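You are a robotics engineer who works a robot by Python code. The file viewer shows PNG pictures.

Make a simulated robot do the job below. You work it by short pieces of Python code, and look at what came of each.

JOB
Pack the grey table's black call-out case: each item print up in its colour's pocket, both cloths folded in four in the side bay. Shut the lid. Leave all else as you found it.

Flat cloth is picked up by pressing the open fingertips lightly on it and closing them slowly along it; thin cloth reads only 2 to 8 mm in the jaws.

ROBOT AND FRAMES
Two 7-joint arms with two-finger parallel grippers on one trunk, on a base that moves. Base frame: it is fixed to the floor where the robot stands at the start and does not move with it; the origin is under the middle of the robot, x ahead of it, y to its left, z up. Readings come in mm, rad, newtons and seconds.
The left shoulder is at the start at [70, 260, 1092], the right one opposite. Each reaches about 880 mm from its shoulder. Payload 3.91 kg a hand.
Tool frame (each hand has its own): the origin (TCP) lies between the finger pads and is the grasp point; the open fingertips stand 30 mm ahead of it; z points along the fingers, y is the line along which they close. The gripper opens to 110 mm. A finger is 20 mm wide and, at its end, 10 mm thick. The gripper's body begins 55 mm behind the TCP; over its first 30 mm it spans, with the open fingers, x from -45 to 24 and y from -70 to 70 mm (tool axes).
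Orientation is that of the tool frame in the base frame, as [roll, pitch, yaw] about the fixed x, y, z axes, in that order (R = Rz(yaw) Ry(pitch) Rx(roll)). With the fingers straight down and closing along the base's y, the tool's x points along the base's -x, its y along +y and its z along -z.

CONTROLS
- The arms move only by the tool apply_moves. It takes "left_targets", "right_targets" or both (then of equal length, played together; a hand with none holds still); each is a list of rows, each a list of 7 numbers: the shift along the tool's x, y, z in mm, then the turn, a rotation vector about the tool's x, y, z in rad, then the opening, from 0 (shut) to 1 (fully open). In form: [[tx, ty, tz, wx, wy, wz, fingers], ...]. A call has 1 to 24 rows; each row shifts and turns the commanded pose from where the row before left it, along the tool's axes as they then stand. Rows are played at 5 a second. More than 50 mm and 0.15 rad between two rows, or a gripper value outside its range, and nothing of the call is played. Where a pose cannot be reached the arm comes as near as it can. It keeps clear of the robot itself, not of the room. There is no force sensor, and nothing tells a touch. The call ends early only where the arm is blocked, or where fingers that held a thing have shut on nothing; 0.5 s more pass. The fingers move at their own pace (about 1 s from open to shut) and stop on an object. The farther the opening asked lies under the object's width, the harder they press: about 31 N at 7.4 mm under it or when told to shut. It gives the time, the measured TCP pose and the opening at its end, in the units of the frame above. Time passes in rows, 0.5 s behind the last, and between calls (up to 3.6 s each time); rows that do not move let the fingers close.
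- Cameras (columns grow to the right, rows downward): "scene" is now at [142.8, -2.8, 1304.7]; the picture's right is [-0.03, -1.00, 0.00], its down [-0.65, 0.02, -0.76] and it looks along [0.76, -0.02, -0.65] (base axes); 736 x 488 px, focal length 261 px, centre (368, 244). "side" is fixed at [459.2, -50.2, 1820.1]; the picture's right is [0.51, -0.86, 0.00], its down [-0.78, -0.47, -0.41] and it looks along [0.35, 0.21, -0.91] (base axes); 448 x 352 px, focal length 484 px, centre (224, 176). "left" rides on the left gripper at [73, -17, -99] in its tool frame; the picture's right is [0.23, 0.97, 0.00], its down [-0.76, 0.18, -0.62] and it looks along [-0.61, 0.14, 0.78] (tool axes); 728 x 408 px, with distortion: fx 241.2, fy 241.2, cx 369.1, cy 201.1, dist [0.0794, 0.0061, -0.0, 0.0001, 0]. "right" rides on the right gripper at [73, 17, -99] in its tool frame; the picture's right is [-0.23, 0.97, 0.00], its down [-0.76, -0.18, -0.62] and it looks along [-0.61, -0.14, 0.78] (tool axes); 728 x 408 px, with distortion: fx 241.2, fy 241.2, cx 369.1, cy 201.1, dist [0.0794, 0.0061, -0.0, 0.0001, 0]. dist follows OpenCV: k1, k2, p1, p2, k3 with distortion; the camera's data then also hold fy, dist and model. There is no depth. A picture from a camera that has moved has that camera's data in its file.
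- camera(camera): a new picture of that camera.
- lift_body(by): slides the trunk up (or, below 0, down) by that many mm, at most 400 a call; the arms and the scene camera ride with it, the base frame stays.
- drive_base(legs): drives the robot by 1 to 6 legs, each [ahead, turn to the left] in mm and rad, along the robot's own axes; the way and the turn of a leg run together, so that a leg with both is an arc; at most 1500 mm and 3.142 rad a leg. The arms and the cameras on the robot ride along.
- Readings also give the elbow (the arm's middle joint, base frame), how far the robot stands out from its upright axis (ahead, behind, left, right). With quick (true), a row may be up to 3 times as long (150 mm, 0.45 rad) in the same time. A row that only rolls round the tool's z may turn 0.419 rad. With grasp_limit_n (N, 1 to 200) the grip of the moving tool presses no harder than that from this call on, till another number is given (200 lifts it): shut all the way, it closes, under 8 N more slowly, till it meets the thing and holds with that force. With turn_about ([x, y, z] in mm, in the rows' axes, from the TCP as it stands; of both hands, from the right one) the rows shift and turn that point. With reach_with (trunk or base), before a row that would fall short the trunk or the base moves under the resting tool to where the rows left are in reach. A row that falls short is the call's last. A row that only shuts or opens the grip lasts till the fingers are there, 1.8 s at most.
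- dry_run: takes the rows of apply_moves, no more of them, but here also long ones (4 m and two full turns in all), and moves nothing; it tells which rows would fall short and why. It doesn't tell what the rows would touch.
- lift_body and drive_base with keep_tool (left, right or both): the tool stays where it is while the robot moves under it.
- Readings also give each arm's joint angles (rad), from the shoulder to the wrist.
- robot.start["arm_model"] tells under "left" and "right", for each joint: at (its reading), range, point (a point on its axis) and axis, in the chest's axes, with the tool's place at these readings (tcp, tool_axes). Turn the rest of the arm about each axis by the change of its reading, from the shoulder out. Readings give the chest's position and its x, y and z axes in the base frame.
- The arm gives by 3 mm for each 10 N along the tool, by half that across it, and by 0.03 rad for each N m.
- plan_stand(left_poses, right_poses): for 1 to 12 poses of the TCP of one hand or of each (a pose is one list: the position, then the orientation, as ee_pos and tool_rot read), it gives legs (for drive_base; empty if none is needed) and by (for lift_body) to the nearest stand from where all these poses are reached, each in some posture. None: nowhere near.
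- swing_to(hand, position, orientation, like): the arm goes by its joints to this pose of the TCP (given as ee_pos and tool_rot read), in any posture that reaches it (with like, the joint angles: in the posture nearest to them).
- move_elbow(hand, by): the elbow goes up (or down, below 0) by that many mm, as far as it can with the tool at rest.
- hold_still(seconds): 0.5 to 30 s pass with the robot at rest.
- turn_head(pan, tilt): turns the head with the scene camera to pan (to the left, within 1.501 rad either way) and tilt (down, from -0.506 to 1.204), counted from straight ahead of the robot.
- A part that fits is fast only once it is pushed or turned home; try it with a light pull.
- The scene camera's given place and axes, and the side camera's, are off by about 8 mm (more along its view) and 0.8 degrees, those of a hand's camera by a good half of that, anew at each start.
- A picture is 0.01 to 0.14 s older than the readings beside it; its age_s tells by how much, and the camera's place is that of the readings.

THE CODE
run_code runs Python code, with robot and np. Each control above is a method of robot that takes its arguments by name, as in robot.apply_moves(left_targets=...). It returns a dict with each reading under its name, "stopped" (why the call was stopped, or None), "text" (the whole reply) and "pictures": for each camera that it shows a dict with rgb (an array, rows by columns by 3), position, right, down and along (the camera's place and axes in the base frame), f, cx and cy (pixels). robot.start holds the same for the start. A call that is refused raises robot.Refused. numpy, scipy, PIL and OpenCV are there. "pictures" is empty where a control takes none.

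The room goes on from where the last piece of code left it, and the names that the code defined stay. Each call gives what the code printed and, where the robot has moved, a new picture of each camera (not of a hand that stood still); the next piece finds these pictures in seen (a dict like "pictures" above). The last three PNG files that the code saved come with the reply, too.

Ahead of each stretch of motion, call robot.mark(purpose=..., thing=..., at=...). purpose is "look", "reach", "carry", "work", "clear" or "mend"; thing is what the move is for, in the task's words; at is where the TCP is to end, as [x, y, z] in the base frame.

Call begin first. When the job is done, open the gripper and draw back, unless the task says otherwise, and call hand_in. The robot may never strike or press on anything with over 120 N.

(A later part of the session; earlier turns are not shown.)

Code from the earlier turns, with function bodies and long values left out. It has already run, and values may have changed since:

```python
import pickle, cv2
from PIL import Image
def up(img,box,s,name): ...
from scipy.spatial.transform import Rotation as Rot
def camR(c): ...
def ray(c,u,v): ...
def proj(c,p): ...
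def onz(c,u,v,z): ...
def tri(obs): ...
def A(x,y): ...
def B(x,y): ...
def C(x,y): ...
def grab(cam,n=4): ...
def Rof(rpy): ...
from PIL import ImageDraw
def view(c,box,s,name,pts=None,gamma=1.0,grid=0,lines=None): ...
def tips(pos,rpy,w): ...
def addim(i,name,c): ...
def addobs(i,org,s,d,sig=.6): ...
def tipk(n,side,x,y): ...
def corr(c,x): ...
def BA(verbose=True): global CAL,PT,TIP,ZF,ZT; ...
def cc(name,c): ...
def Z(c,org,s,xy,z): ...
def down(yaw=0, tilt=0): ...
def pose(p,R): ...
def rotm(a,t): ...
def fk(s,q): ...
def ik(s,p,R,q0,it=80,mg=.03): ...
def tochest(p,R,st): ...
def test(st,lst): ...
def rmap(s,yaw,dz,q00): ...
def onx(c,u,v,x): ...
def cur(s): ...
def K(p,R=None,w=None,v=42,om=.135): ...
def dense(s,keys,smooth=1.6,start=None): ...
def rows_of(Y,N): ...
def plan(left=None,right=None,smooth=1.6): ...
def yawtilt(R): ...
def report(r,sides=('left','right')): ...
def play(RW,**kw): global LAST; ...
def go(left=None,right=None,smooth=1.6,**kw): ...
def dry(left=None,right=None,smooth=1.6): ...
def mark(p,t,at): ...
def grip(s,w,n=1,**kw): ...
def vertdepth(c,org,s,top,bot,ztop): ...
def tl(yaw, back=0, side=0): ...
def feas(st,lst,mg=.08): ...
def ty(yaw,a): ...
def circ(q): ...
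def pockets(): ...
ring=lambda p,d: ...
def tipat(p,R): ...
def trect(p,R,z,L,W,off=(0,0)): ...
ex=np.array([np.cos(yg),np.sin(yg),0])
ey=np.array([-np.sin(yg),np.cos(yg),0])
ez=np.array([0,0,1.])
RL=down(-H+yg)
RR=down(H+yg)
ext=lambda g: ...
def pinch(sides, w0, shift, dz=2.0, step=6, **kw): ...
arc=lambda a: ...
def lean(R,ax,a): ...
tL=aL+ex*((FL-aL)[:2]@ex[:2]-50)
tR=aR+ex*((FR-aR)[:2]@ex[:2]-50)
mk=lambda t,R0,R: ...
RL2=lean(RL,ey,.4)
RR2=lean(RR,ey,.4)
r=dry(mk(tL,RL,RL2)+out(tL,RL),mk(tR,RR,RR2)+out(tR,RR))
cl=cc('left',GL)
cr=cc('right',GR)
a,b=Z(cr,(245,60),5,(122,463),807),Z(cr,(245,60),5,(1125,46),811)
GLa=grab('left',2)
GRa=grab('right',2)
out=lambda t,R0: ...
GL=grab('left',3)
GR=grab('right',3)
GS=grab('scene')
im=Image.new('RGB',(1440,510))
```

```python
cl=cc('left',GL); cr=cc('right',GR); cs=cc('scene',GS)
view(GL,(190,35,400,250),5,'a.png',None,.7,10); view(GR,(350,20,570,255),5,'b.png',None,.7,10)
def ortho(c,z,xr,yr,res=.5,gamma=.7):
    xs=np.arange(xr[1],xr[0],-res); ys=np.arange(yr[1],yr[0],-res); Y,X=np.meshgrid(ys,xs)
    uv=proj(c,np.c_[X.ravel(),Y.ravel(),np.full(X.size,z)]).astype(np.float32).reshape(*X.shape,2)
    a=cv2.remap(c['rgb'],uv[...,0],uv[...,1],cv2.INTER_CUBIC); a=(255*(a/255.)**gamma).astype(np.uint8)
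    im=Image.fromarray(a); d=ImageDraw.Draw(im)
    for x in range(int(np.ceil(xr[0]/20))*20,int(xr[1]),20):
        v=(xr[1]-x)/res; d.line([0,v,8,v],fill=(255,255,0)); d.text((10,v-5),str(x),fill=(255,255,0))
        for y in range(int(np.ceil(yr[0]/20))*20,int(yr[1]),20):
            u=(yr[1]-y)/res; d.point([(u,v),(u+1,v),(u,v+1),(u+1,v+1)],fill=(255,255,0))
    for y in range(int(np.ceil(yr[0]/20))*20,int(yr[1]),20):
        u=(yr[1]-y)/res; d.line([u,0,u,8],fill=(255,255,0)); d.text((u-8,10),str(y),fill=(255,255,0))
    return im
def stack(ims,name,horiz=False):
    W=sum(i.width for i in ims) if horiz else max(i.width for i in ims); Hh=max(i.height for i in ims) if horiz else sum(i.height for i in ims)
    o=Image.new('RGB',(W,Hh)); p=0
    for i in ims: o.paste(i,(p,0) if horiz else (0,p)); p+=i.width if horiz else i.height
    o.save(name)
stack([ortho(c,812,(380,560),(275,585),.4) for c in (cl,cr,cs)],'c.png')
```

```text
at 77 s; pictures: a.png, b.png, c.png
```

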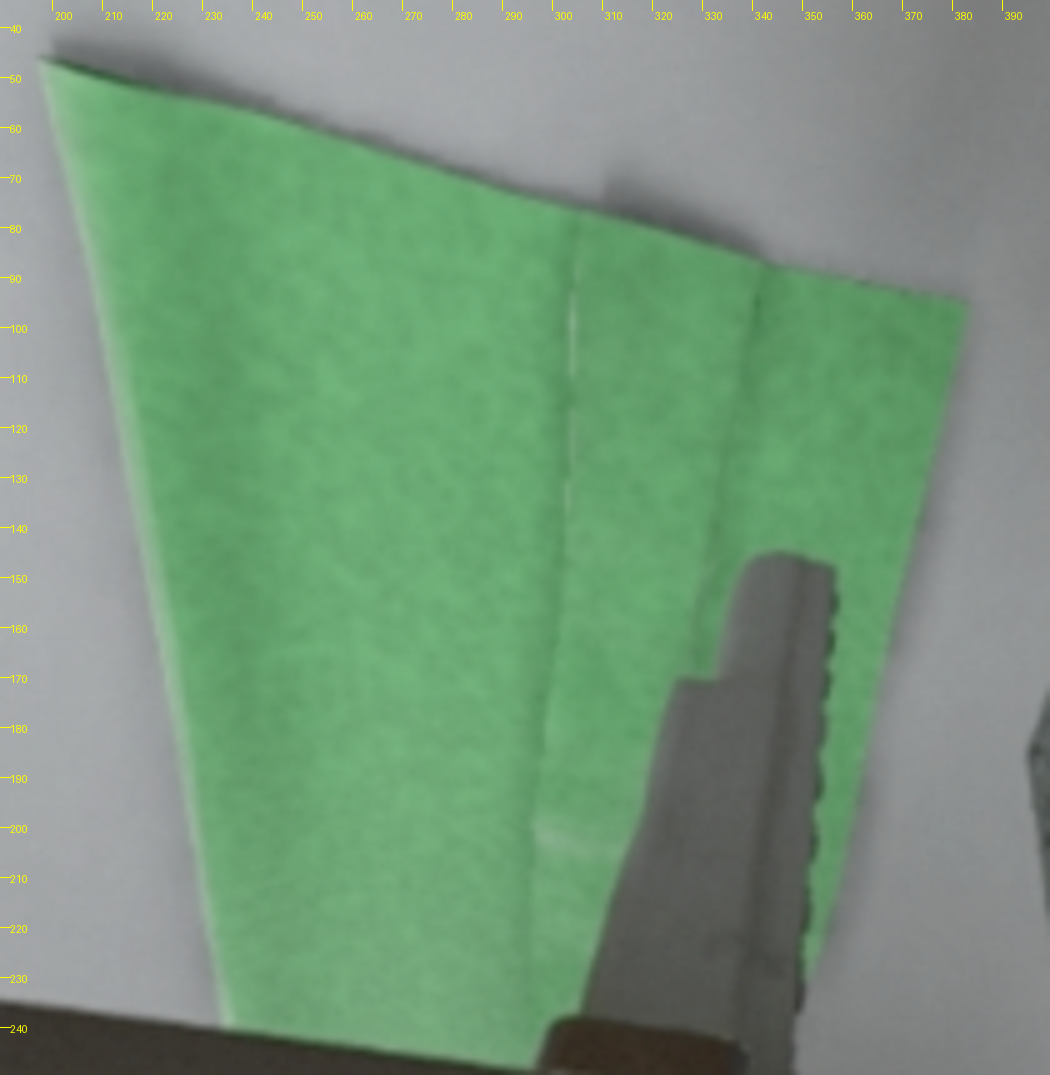

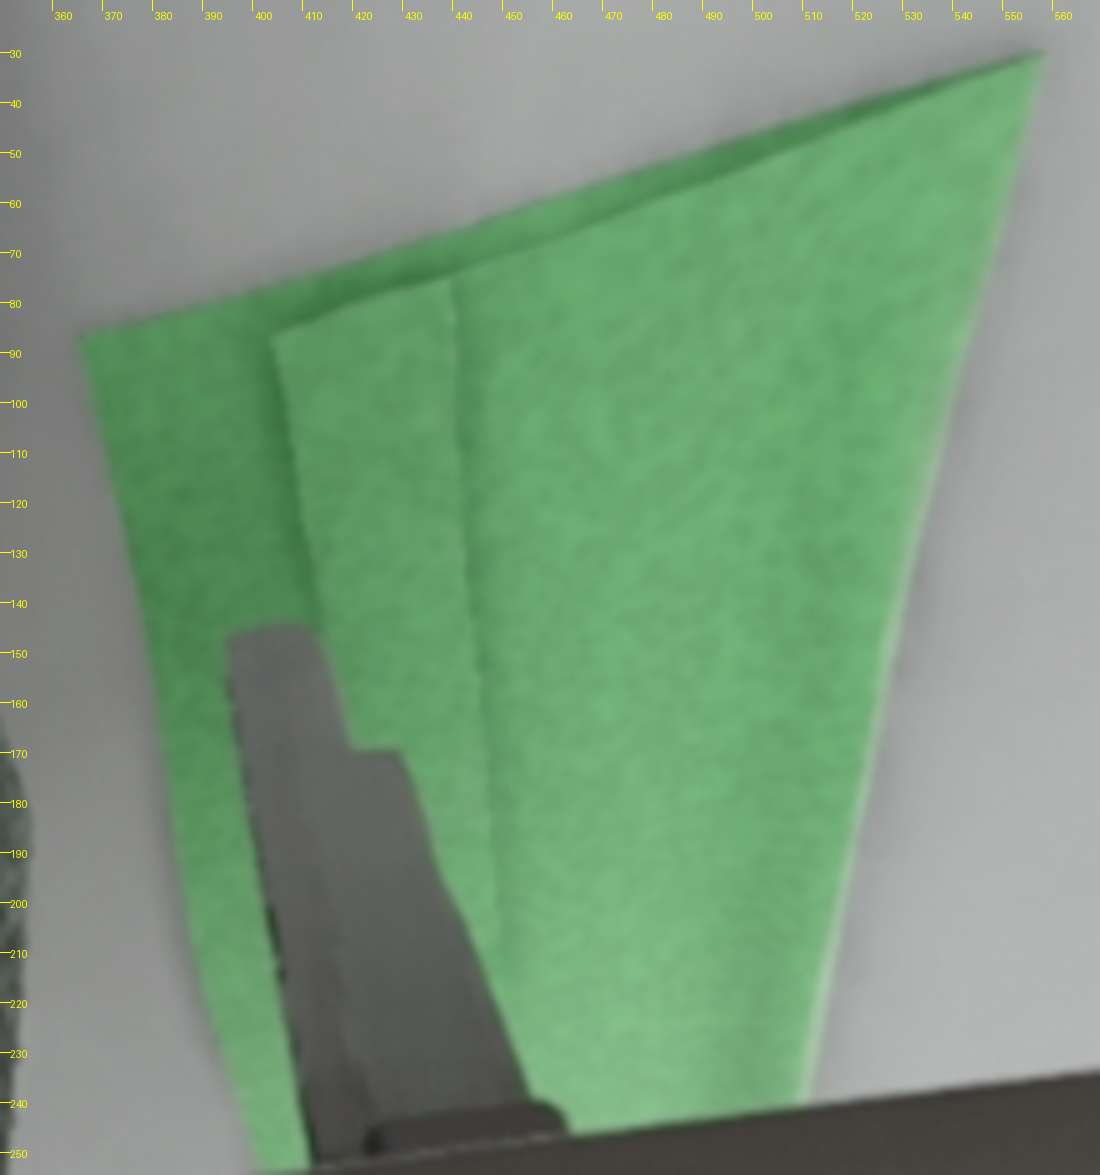

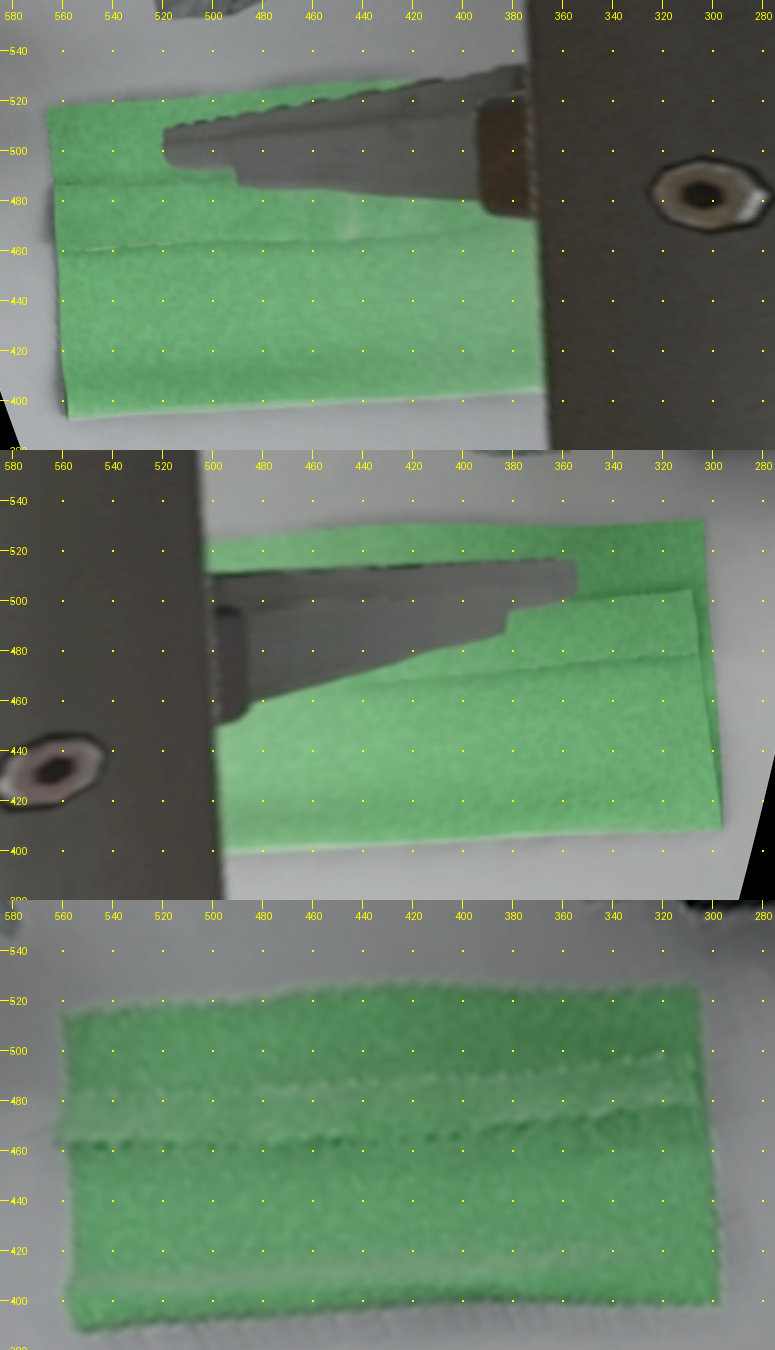

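```python
def spreadkeys(Pr,R0,u,w0,w1,h=3.2,n=10):
    ax=np.cross(ez,u); ks=[]
    for w in np.linspace(w0,w1,n):
        th=np.arcsin(h/(w+5)); R=lean(R0,ax,-th); u2=rotm(ax,-th)@u
        k=K(tipat(Pr+u2*w/2,R),R,w); k['t']=1; ks.append(k)
    return ks
PL=np.array([420,518,800.7]); PR=np.array([431,348,800.7])
sL=spreadkeys(PL,RL,ex,27,101); sR=spreadkeys(PR,RR,ex,27,101)
dn=lambda s:[K(s[0]['p']+ez*35,s[0]['R'],27,v=30),K(s[0]['p']+ez*10,v=16),K(s[0]['p'],v=7)]
r=dry(dn(sL)+sL[1:],dn(sR)+sR[1:])
if 'every row' in r['text']:
    mark("mend","green cloth's turned-back hem",sR[-1]['p'])
    go(dn(sL),dn(sR),smooth=1.1)
    print(sL[0]['p'],sR[0]['p'])
    GL=grab('left',3);GR=grab('right',3)
    stack([view(GL,(280,70,520,230),4,'a.png',None,.7),view(GR,(225,70,465,230),4,'a.png',None,.7)],'a.png')
```

```text
dry 17 every row is in reach
left [429.6 517.8 834. ] rpy0 [0.1, 0.003, -1.524] w 26.3 q [1.67, 0.35, -2.11, 1.78, -1.01, -0.09, 1.07]
right [440.7 348.3 833.8] rpy0 [-0.1, -0.002, 1.622] w 25.4 q [1.68, -0.1, -2.09, 1.67, -1.08, -0.03, 2.08]
t 79.4 stopped None chest [6.6, 179.1, 1193.0]
[430.4 518.5 831.9] [441.4 348.5 831.9]
at 79 s; pictures: scene, right, left, side, a.png
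```

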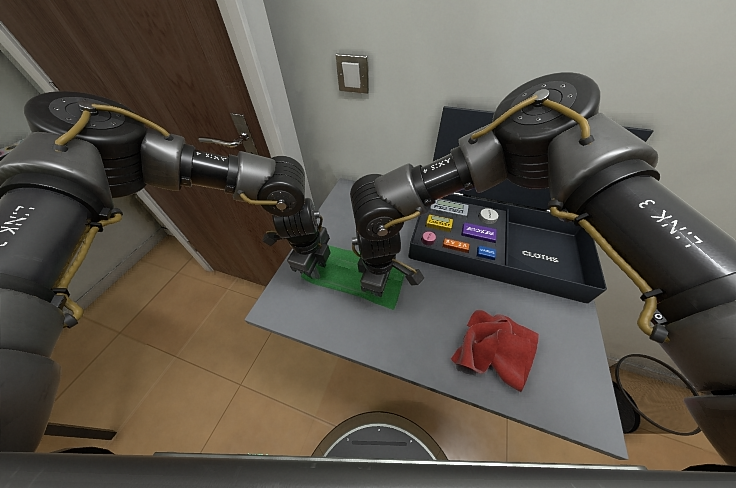

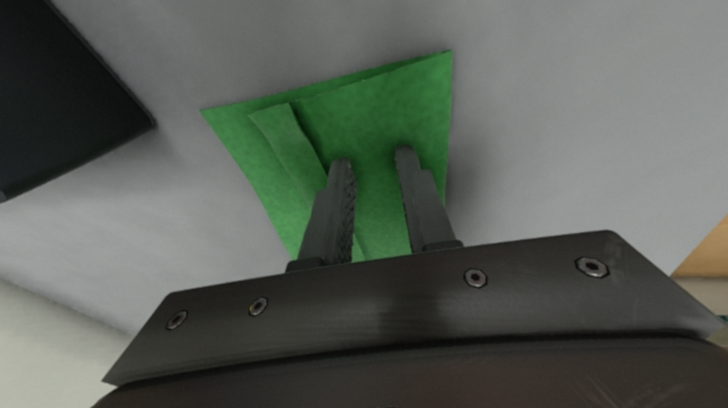

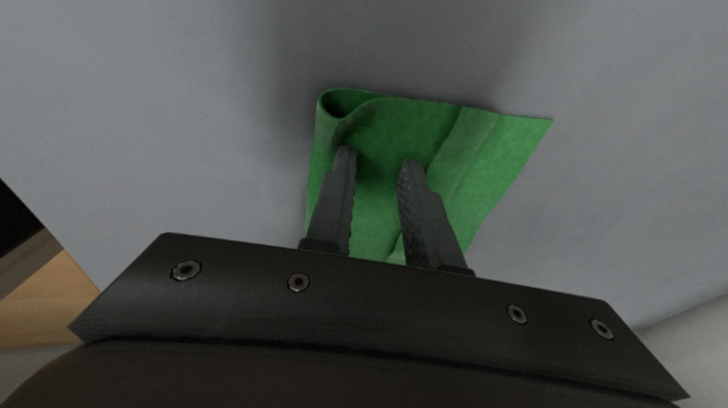

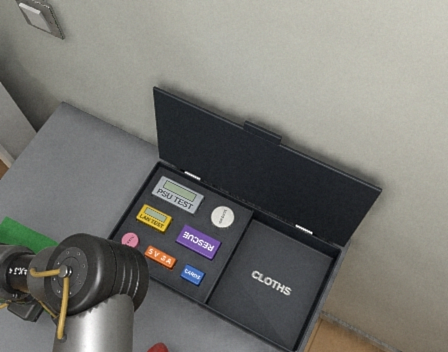

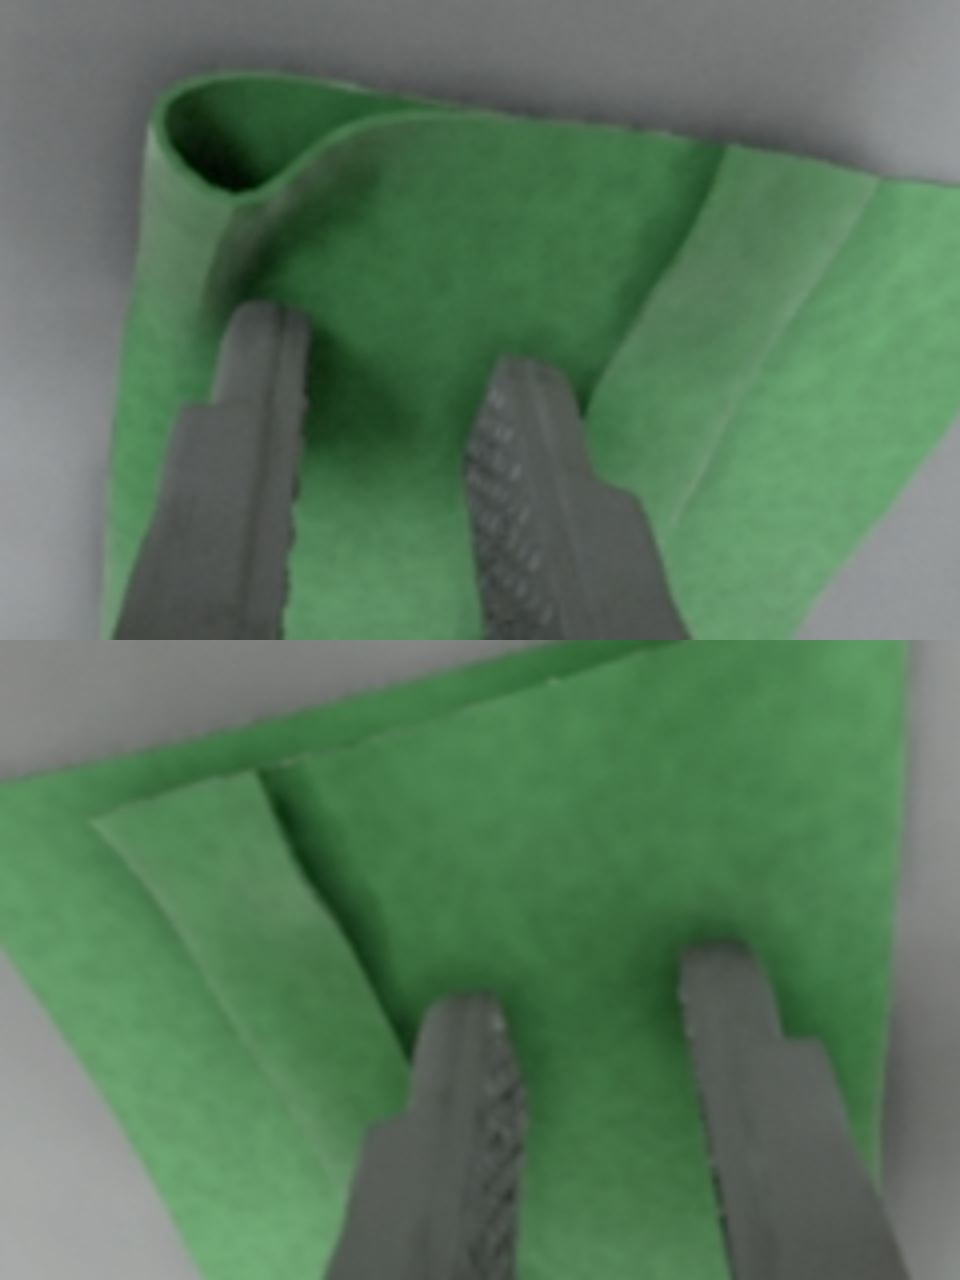

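```python
def keyrows(ks):
    return [[float(x) for x in np.concatenate([a['R'].T@(b['p']-a['p']),Rot.from_matrix(a['R'].T@b['R']).as_rotvec(),[b['w']/110]])] for a,b in zip(ks[:-1],ks[1:])]
play({'left':keyrows(sL),'right':keyrows(sR)})
GL=grab('left',3);GR=grab('right',3);GS=grab('scene',3)
stack([view(GL,(250,60,530,230),4,'a.png',None,.7),view(GR,(215,60,495,230),4,'a.png',None,.7)],'a.png')
view(GS,(280,220,430,320),8,'c.png',None,.7,10)
```

```text
left [467.9 520.1 833.3] rpy0 [0.025, 0.0, -1.522] w 100.8 q [1.66, 0.26, -2.11, 1.54, -1.04, 0.08, 0.96]
right [478.6 350.7 833.3] rpy0 [-0.025, -0.002, 1.622] w 100.8 q [1.66, -0.06, -2.1, 1.52, -1.05, 0.09, 1.91]
t 81.7 stopped None chest [6.8, 179.6, 1192.7]
at 82 s; pictures: scene, right, left, side, a.png, c.png
```

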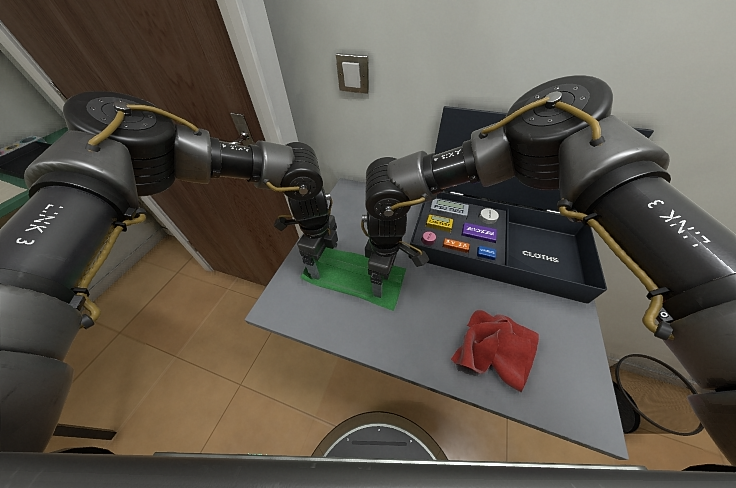

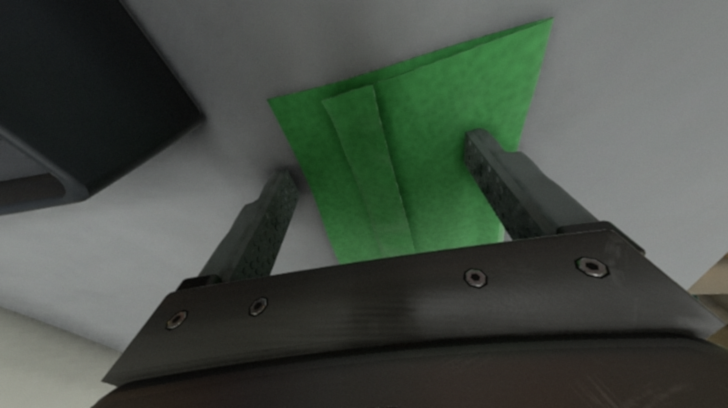

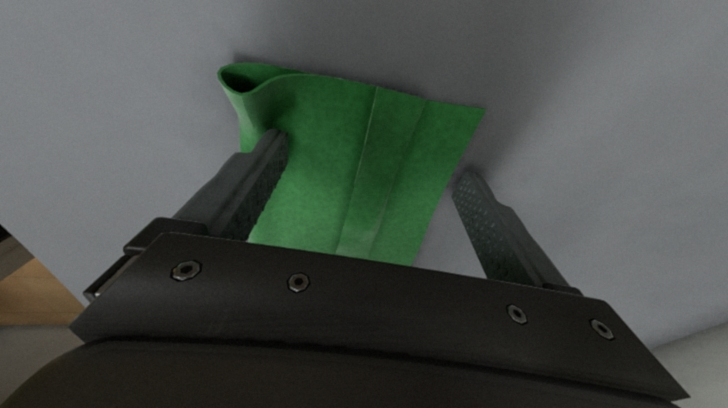

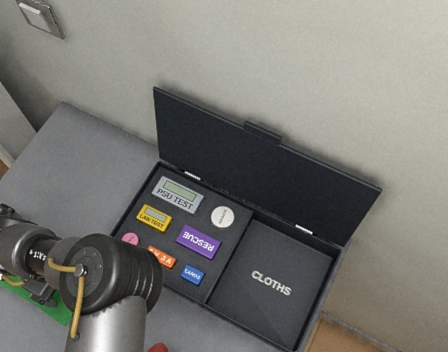

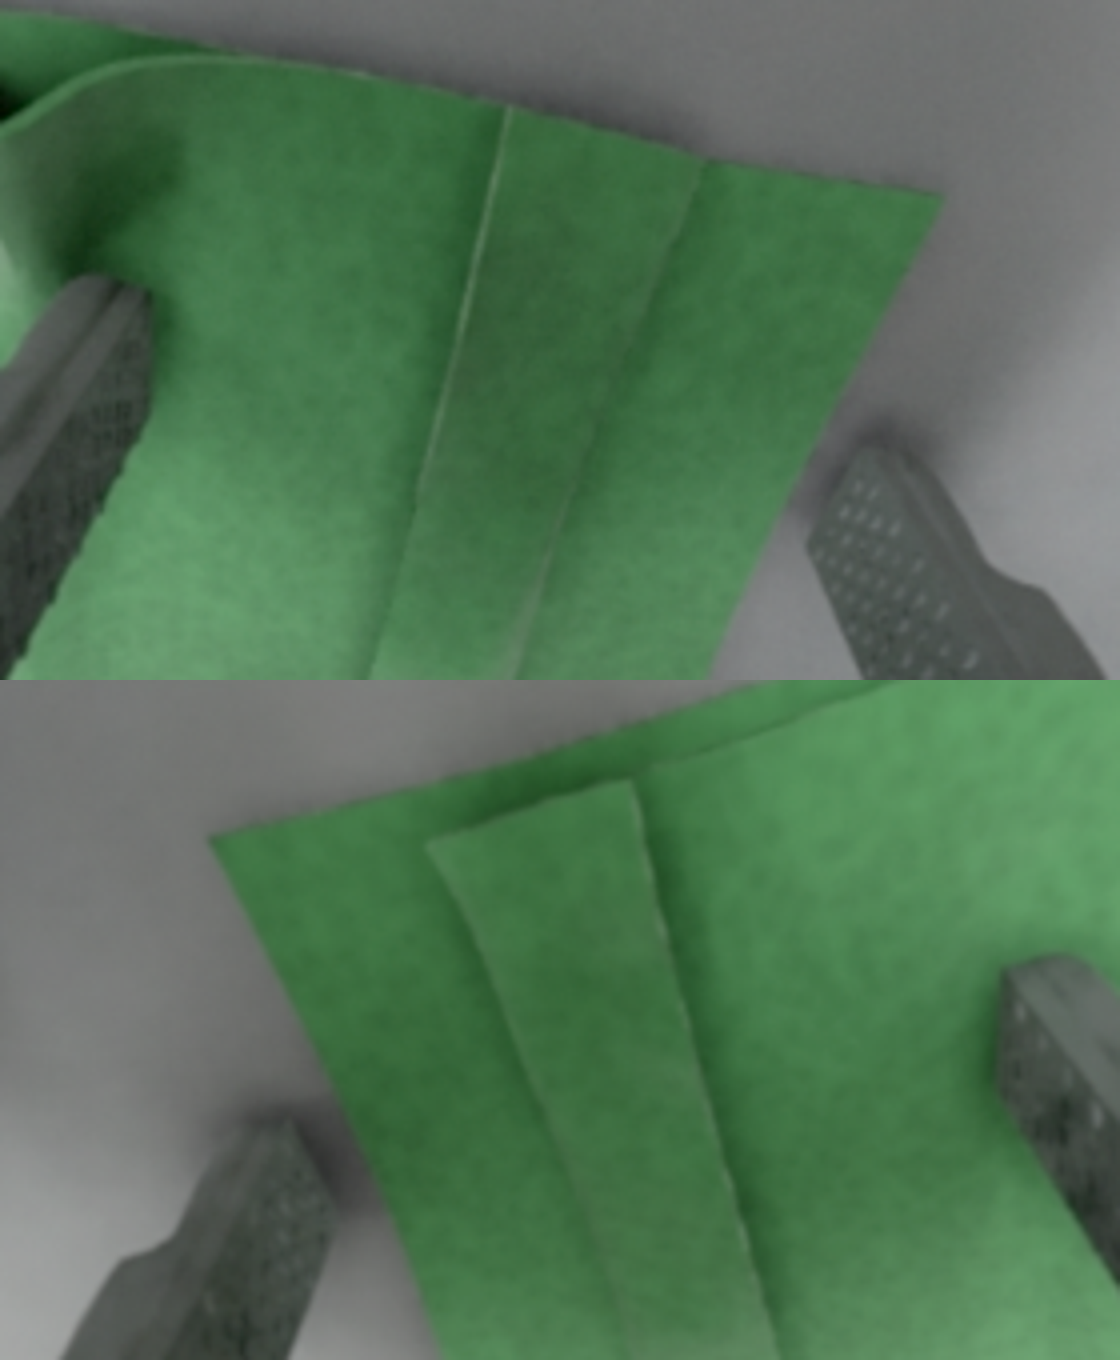

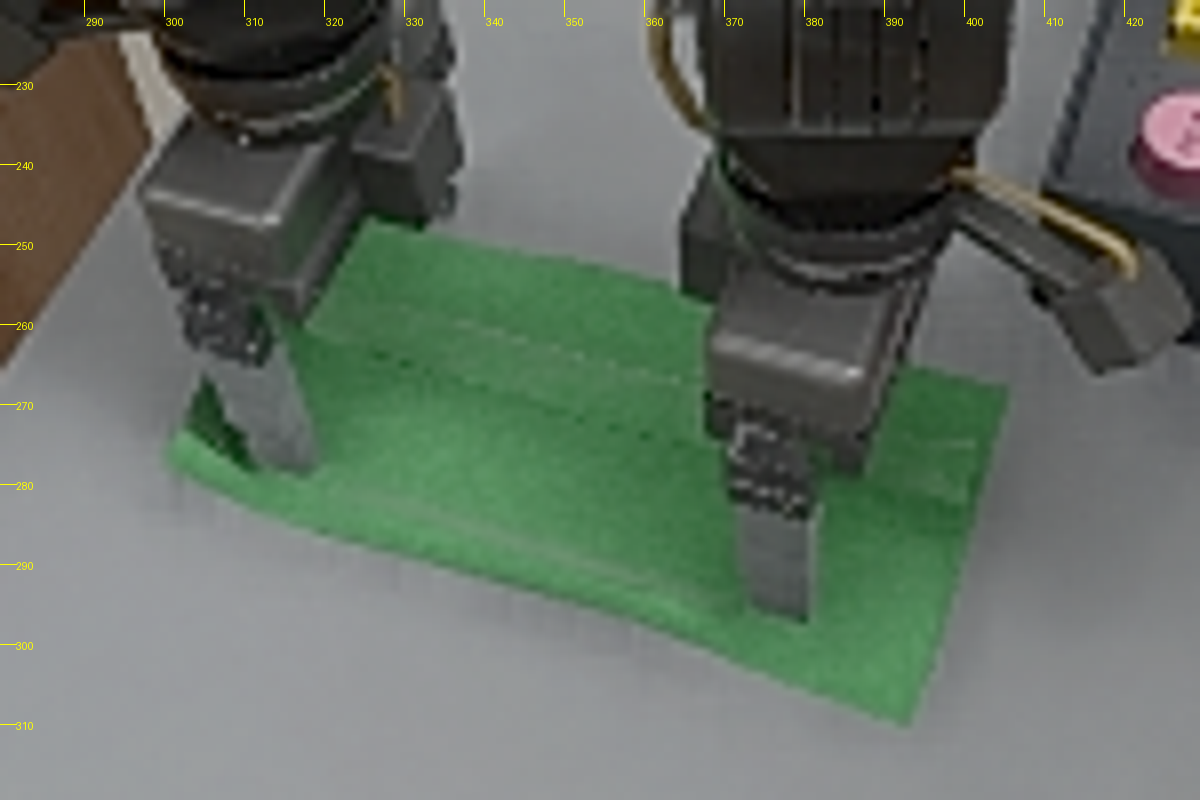

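```python
cl=cc('left',GL); cr=cc('right',GR)
print([Z(cl,(250,60),4,x,811) for x in [(510,108),(462,325),(420,500),(372,678)]],[Z(cr,(215,60),4,(x[0],x[1]-680),811) for x in [(632,780),(670,940),(712,1110),(775,1355)]])
hL_=np.array([461+35-1.5,505+1.8,0]); hR_=np.array([473+35-1.5,363+1.8,0])
Lk=[K(cur('left')[0]+ez*25,v=14),K(hL_+ez*866,RL,70,v=16)]; Rk=[K(cur('right')[0]+ez*25,v=14),K(hR_+ez*866,RR,70,v=16)]
fl=lambda h:[K(h+ez*834),K(h+ez*850+ex*55)]
r=dry(Lk+fl(hL_),Rk+fl(hR_))
if 'every row' in r['text']:
    mark("mend","green cloth's turned-back hem",hR_+ez*835)
    go(Lk,Rk,smooth=1.1)
    GL=grab('left');GR=grab('right');GS=grab('scene',3)
    cl=cc('left',GL); cr=cc('right',GR); cs=cc('scene',GS)
    stack([ortho(c,811,(380,560),(275,585),.3) for c in (cl,cr)],'a.png')
    view(GS,(280,220,430,320),8,'c.png',None,.7,10)
```

```text
[array([453.9, 562.4, 811. ]), array([455.6, 536.1, 811. ]), array([457. , 507.7, 811. ]), array([458., 469., 811.])] [array([472.8, 306.5, 811. ]), array([471.1, 325. , 811. ]), array([468.7, 350.2, 811. ]), array([463.6, 400.7, 811. ])]
dry 8 every row is in reach
left [495.3 507.4 865.6] rpy0 [0.009, 0.002, -1.522] w 69.8 q [1.7, 0.19, -2.08, 1.43, -1.1, 0.19, 0.93]
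right [506.8 364.5 865. ] rpy0 [-0.009, 0.005, 1.623] w 69.7 q [1.72, -0.08, -2.1, 1.41, -1.06, 0.23, 1.82]
t 83.2 stopped None chest [7.2, 180.2, 1192.5]
at 83 s; pictures: scene, right, left, side, a.png, c.png
```

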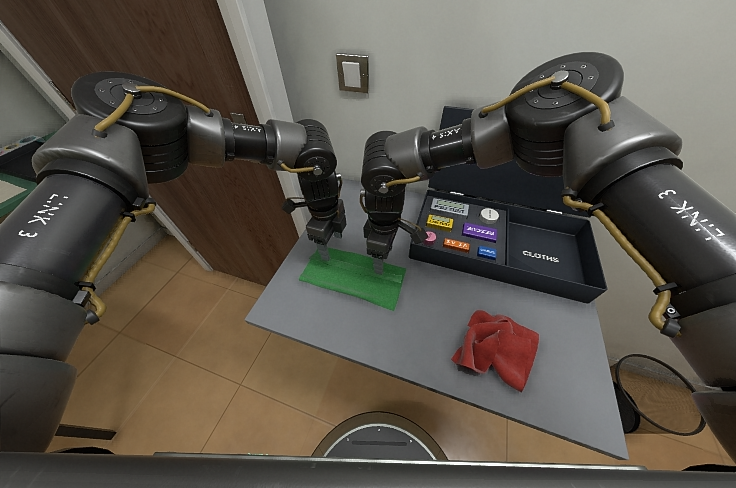

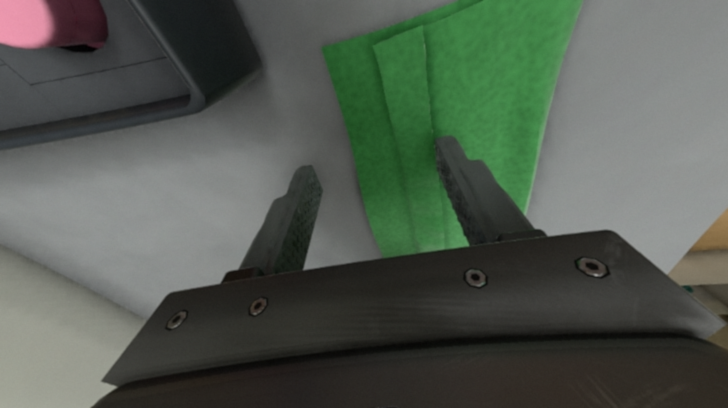

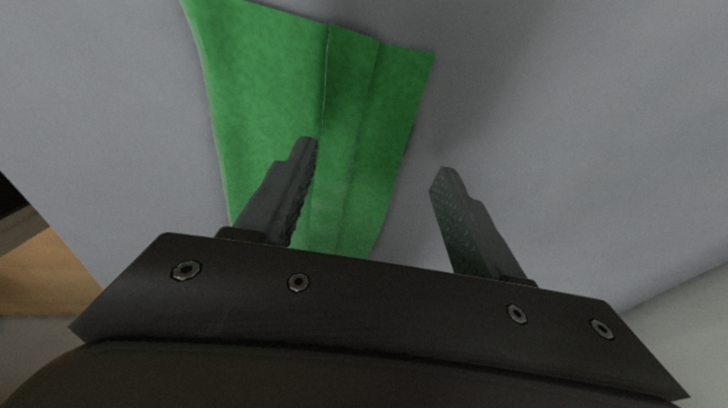

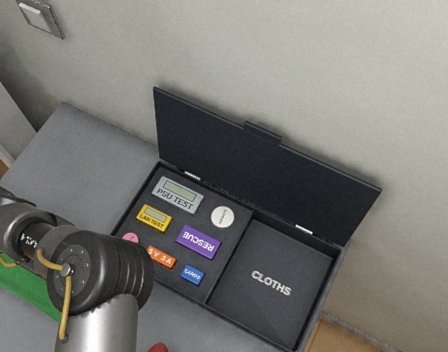

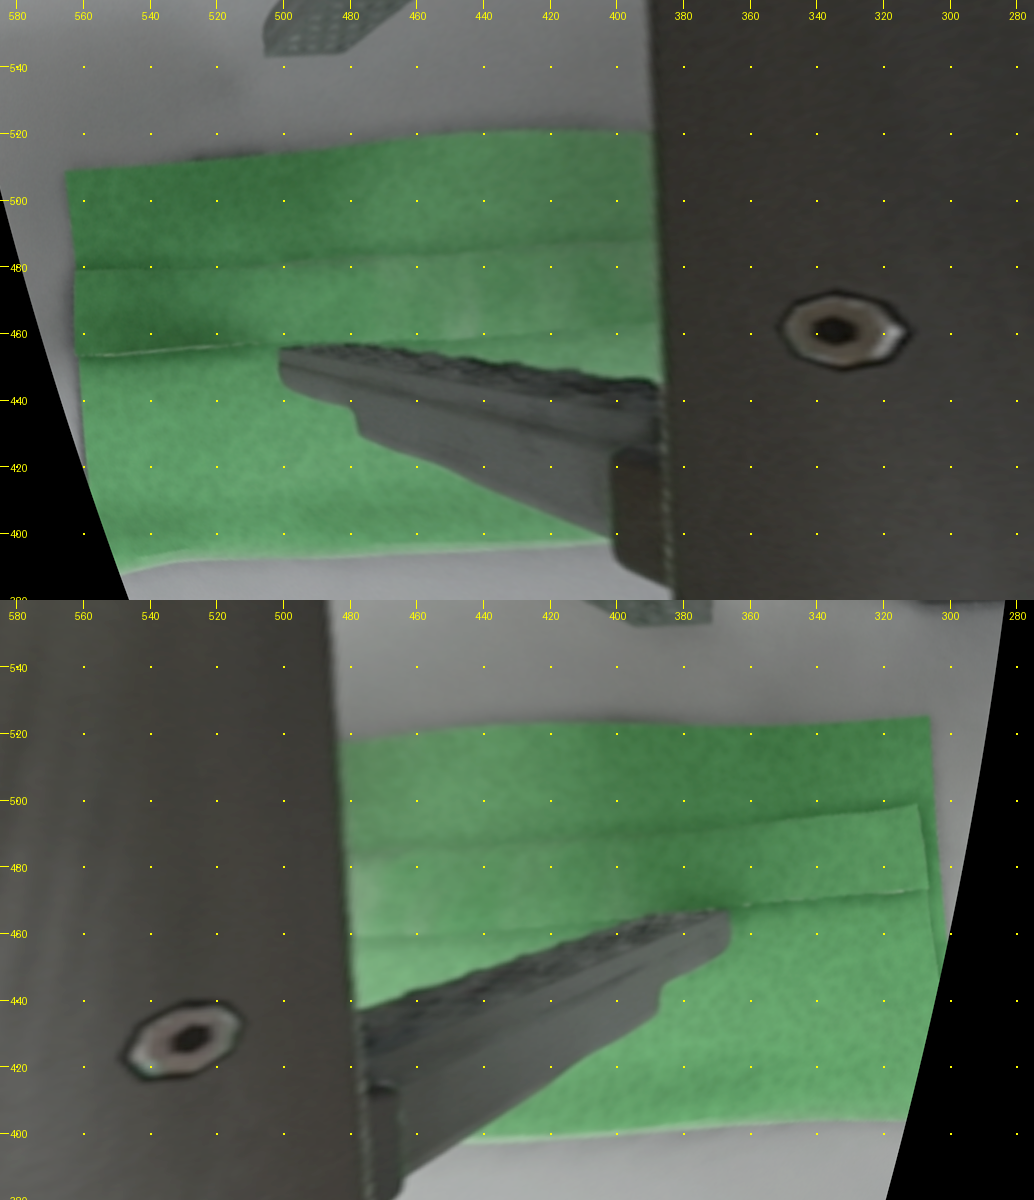

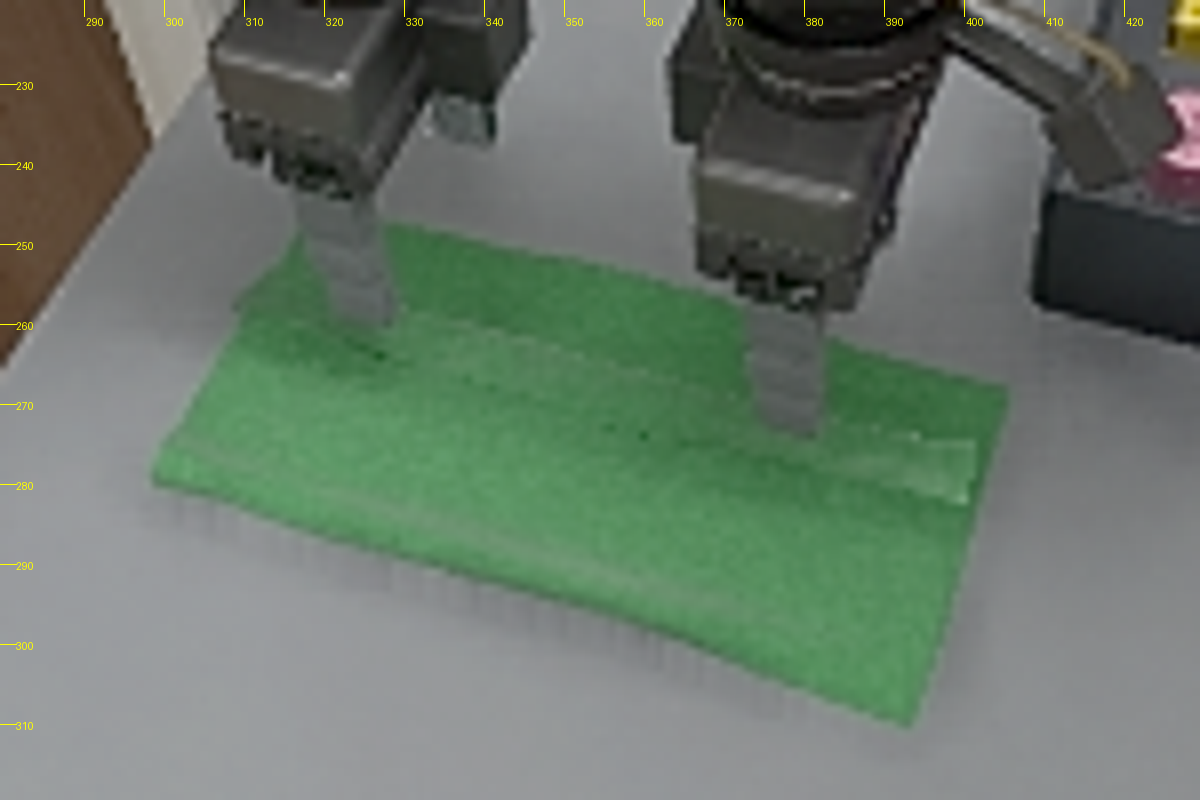

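```python
hL_=np.array([491,507,834.5]); hR_=np.array([500.3,365,834.5])
go([K(hL_+ez*12,RL,v=14),K(hL_,v=7)],[K(hR_+ez*12,RR,v=14),K(hR_,v=7)],smooth=1.0)
GL=grab('left');GR=grab('right')
stack([view(GL,(250,40,450,230),4,'a.png',None,.7),view(GR,(300,40,500,230),4,'a.png',None,.7)],'a.png',True)
```

```text
left [490.5 506.8 834.2] rpy0 [-0.0, 0.0, -1.522] w 69.8 q [1.65, 0.18, -2.1, 1.41, -1.07, 0.15, 0.92]
right [500.9 365.3 833.6] rpy0 [0.006, -0.003, 1.624] w 69.7 q [1.66, -0.08, -2.12, 1.38, -1.04, 0.19, 1.81]
t 84.7 stopped None chest [7.5, 180.0, 1192.4]
at 85 s; pictures: scene, right, left, side, a.png
```

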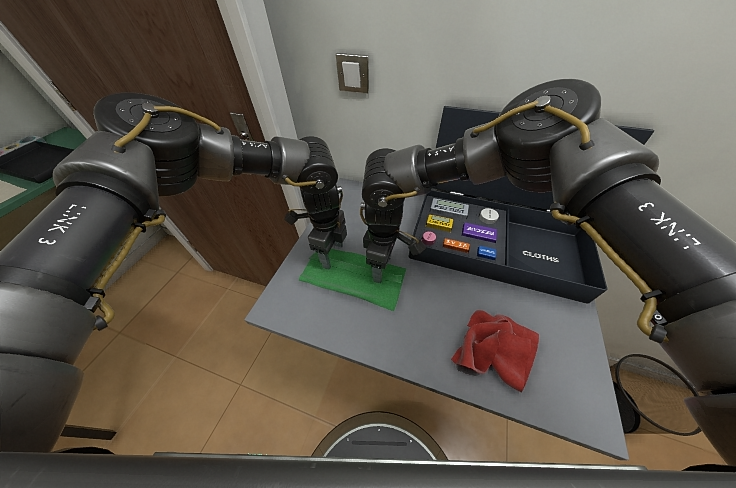

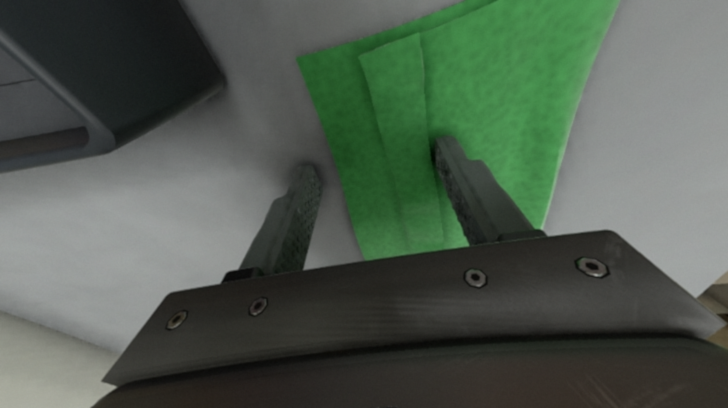

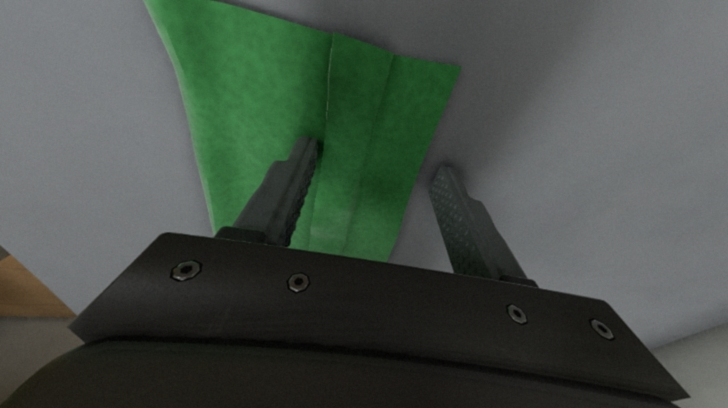

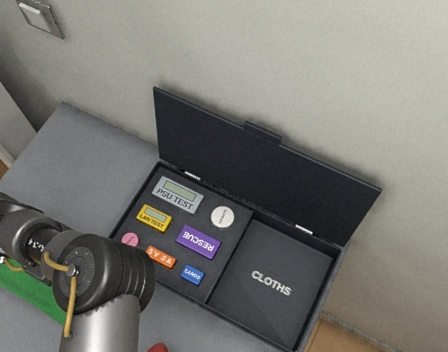

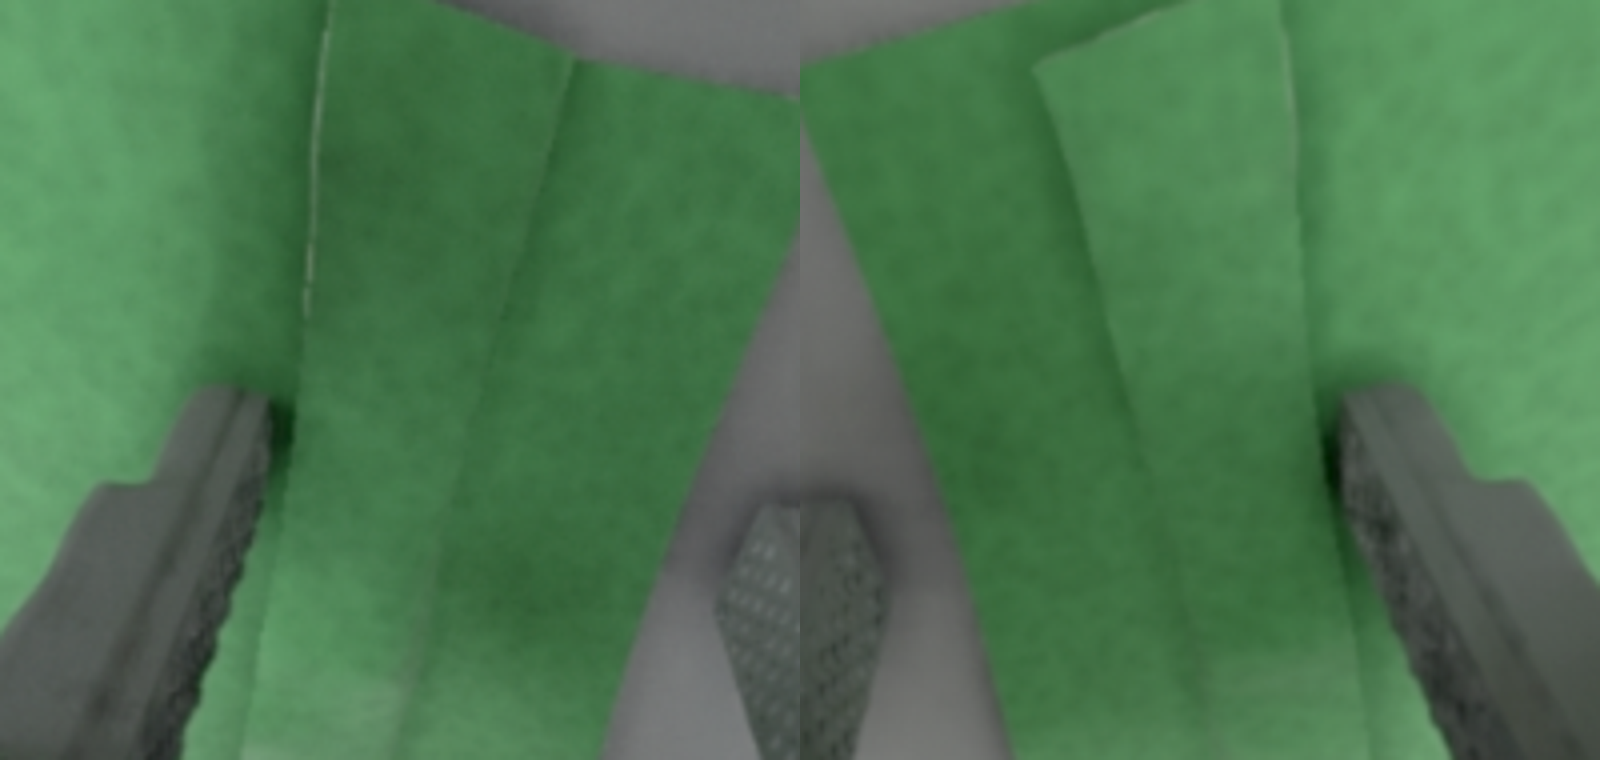

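```python
sw=lambda h:[K(h+ex*7+ez*1.2,v=3.5),K(h+ex*13+ez*4,v=4),K(h+ex*19+ez*10,v=5)]
go(sw(hL_),sw(hR_),smooth=0.6)
GL=grab('left');GR=grab('right')
stack([view(GL,(250,40,450,230),4,'a.png',None,.7),view(GR,(300,40,500,230),4,'a.png',None,.7)],'a.png',True)
```

```text
left [510.5 507.8 844. ] rpy0 [-0.0, 0.0, -1.522] w 69.8 q [1.66, 0.14, -2.12, 1.31, -1.07, 0.22, 0.88]
right [518.9 366.2 844.9] rpy0 [0.006, -0.003, 1.624] w 69.7 q [1.67, -0.08, -2.12, 1.33, -1.04, 0.23, 1.76]
t 86.5 stopped None chest [7.4, 180.0, 1194.0]
at 86 s; pictures: scene, right, left, side, a.png
```

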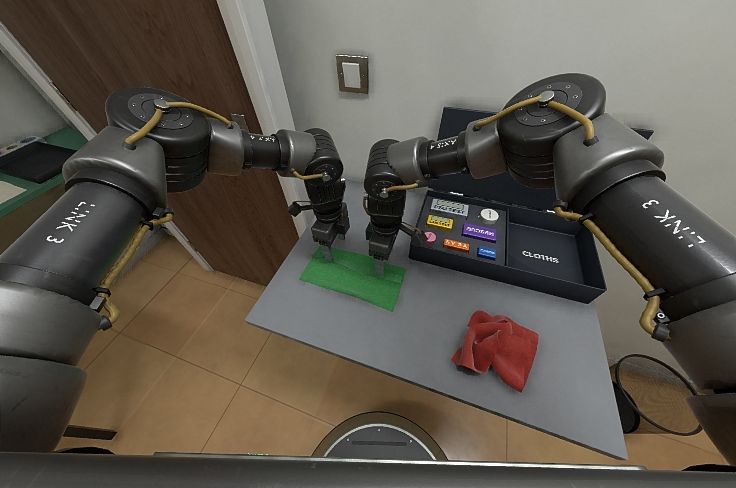

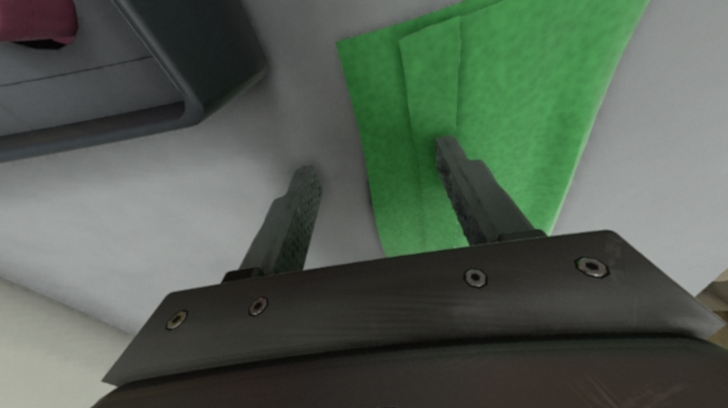

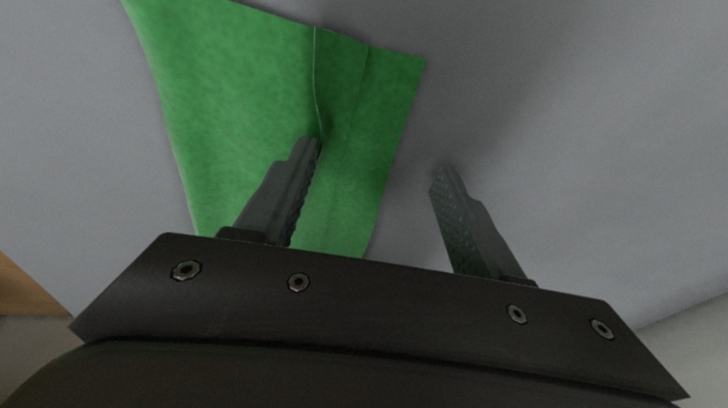

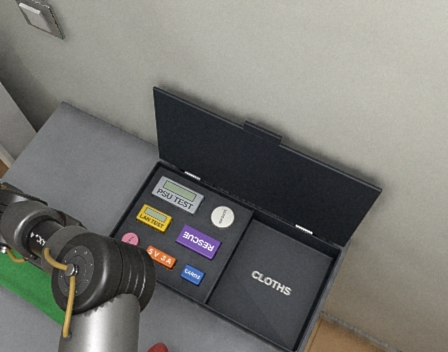

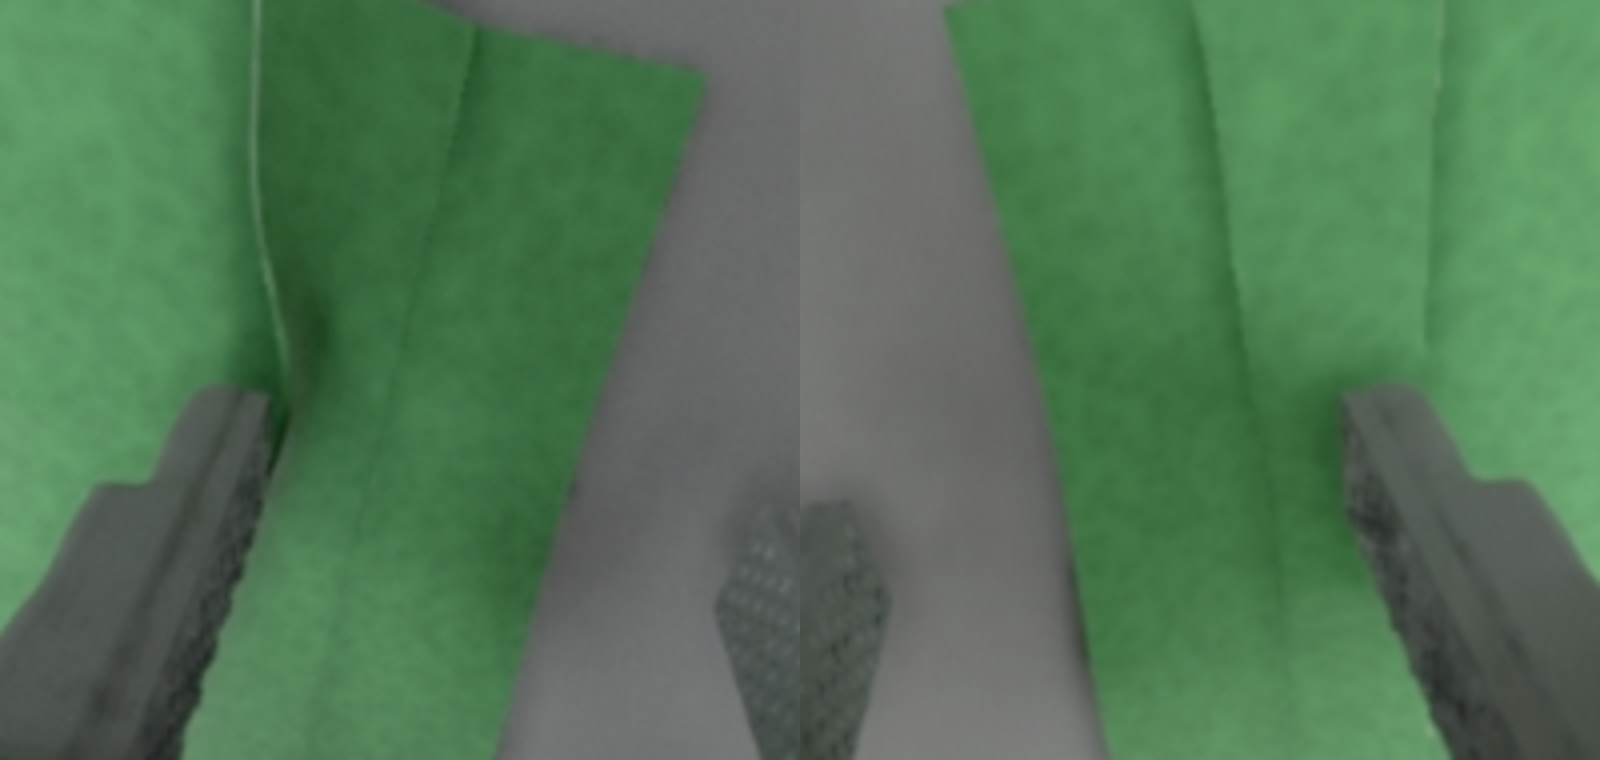

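```python
cr=cc('right',GR); e=[Z(cr,(300,40),4,(x-800,y),812) for x,y in [(1444,0),(1438,100),(1430,220),(1426,350)]]; print(e)
ex_=np.interp(324,[p[1] for p in e],[p[0] for p in e]); print(ex_)
hR_=np.array([ex_-1.6+27,324+1.4,834.5])
mark("mend","green cloth's turned-back hem",hR_)
go(right=[K([512,355,852],v=10),K(hR_+ez*16,RR,54,v=14),K(hR_,v=7)],smooth=1.0)
GR=grab('right')
view(GR,(300,70,500,230),6,'a.png',None,.7)
```

```text
[array([472.4, 314.8, 812. ]), array([472.2, 324.1, 812. ]), array([472.1, 337.1, 812. ]), array([471.5, 353.9, 812. ])]
472.1938053758712
right [498.1 325.2 834.4] rpy0 [-0.002, 0.004, 1.624] w 54.2 q [1.68, 0.01, -2.12, 1.55, -1.03, 0.12, 1.86]
t 88.3 stopped None chest [7.4, 180.0, 1191.7]
at 88 s; pictures: scene, right, side, a.png
```

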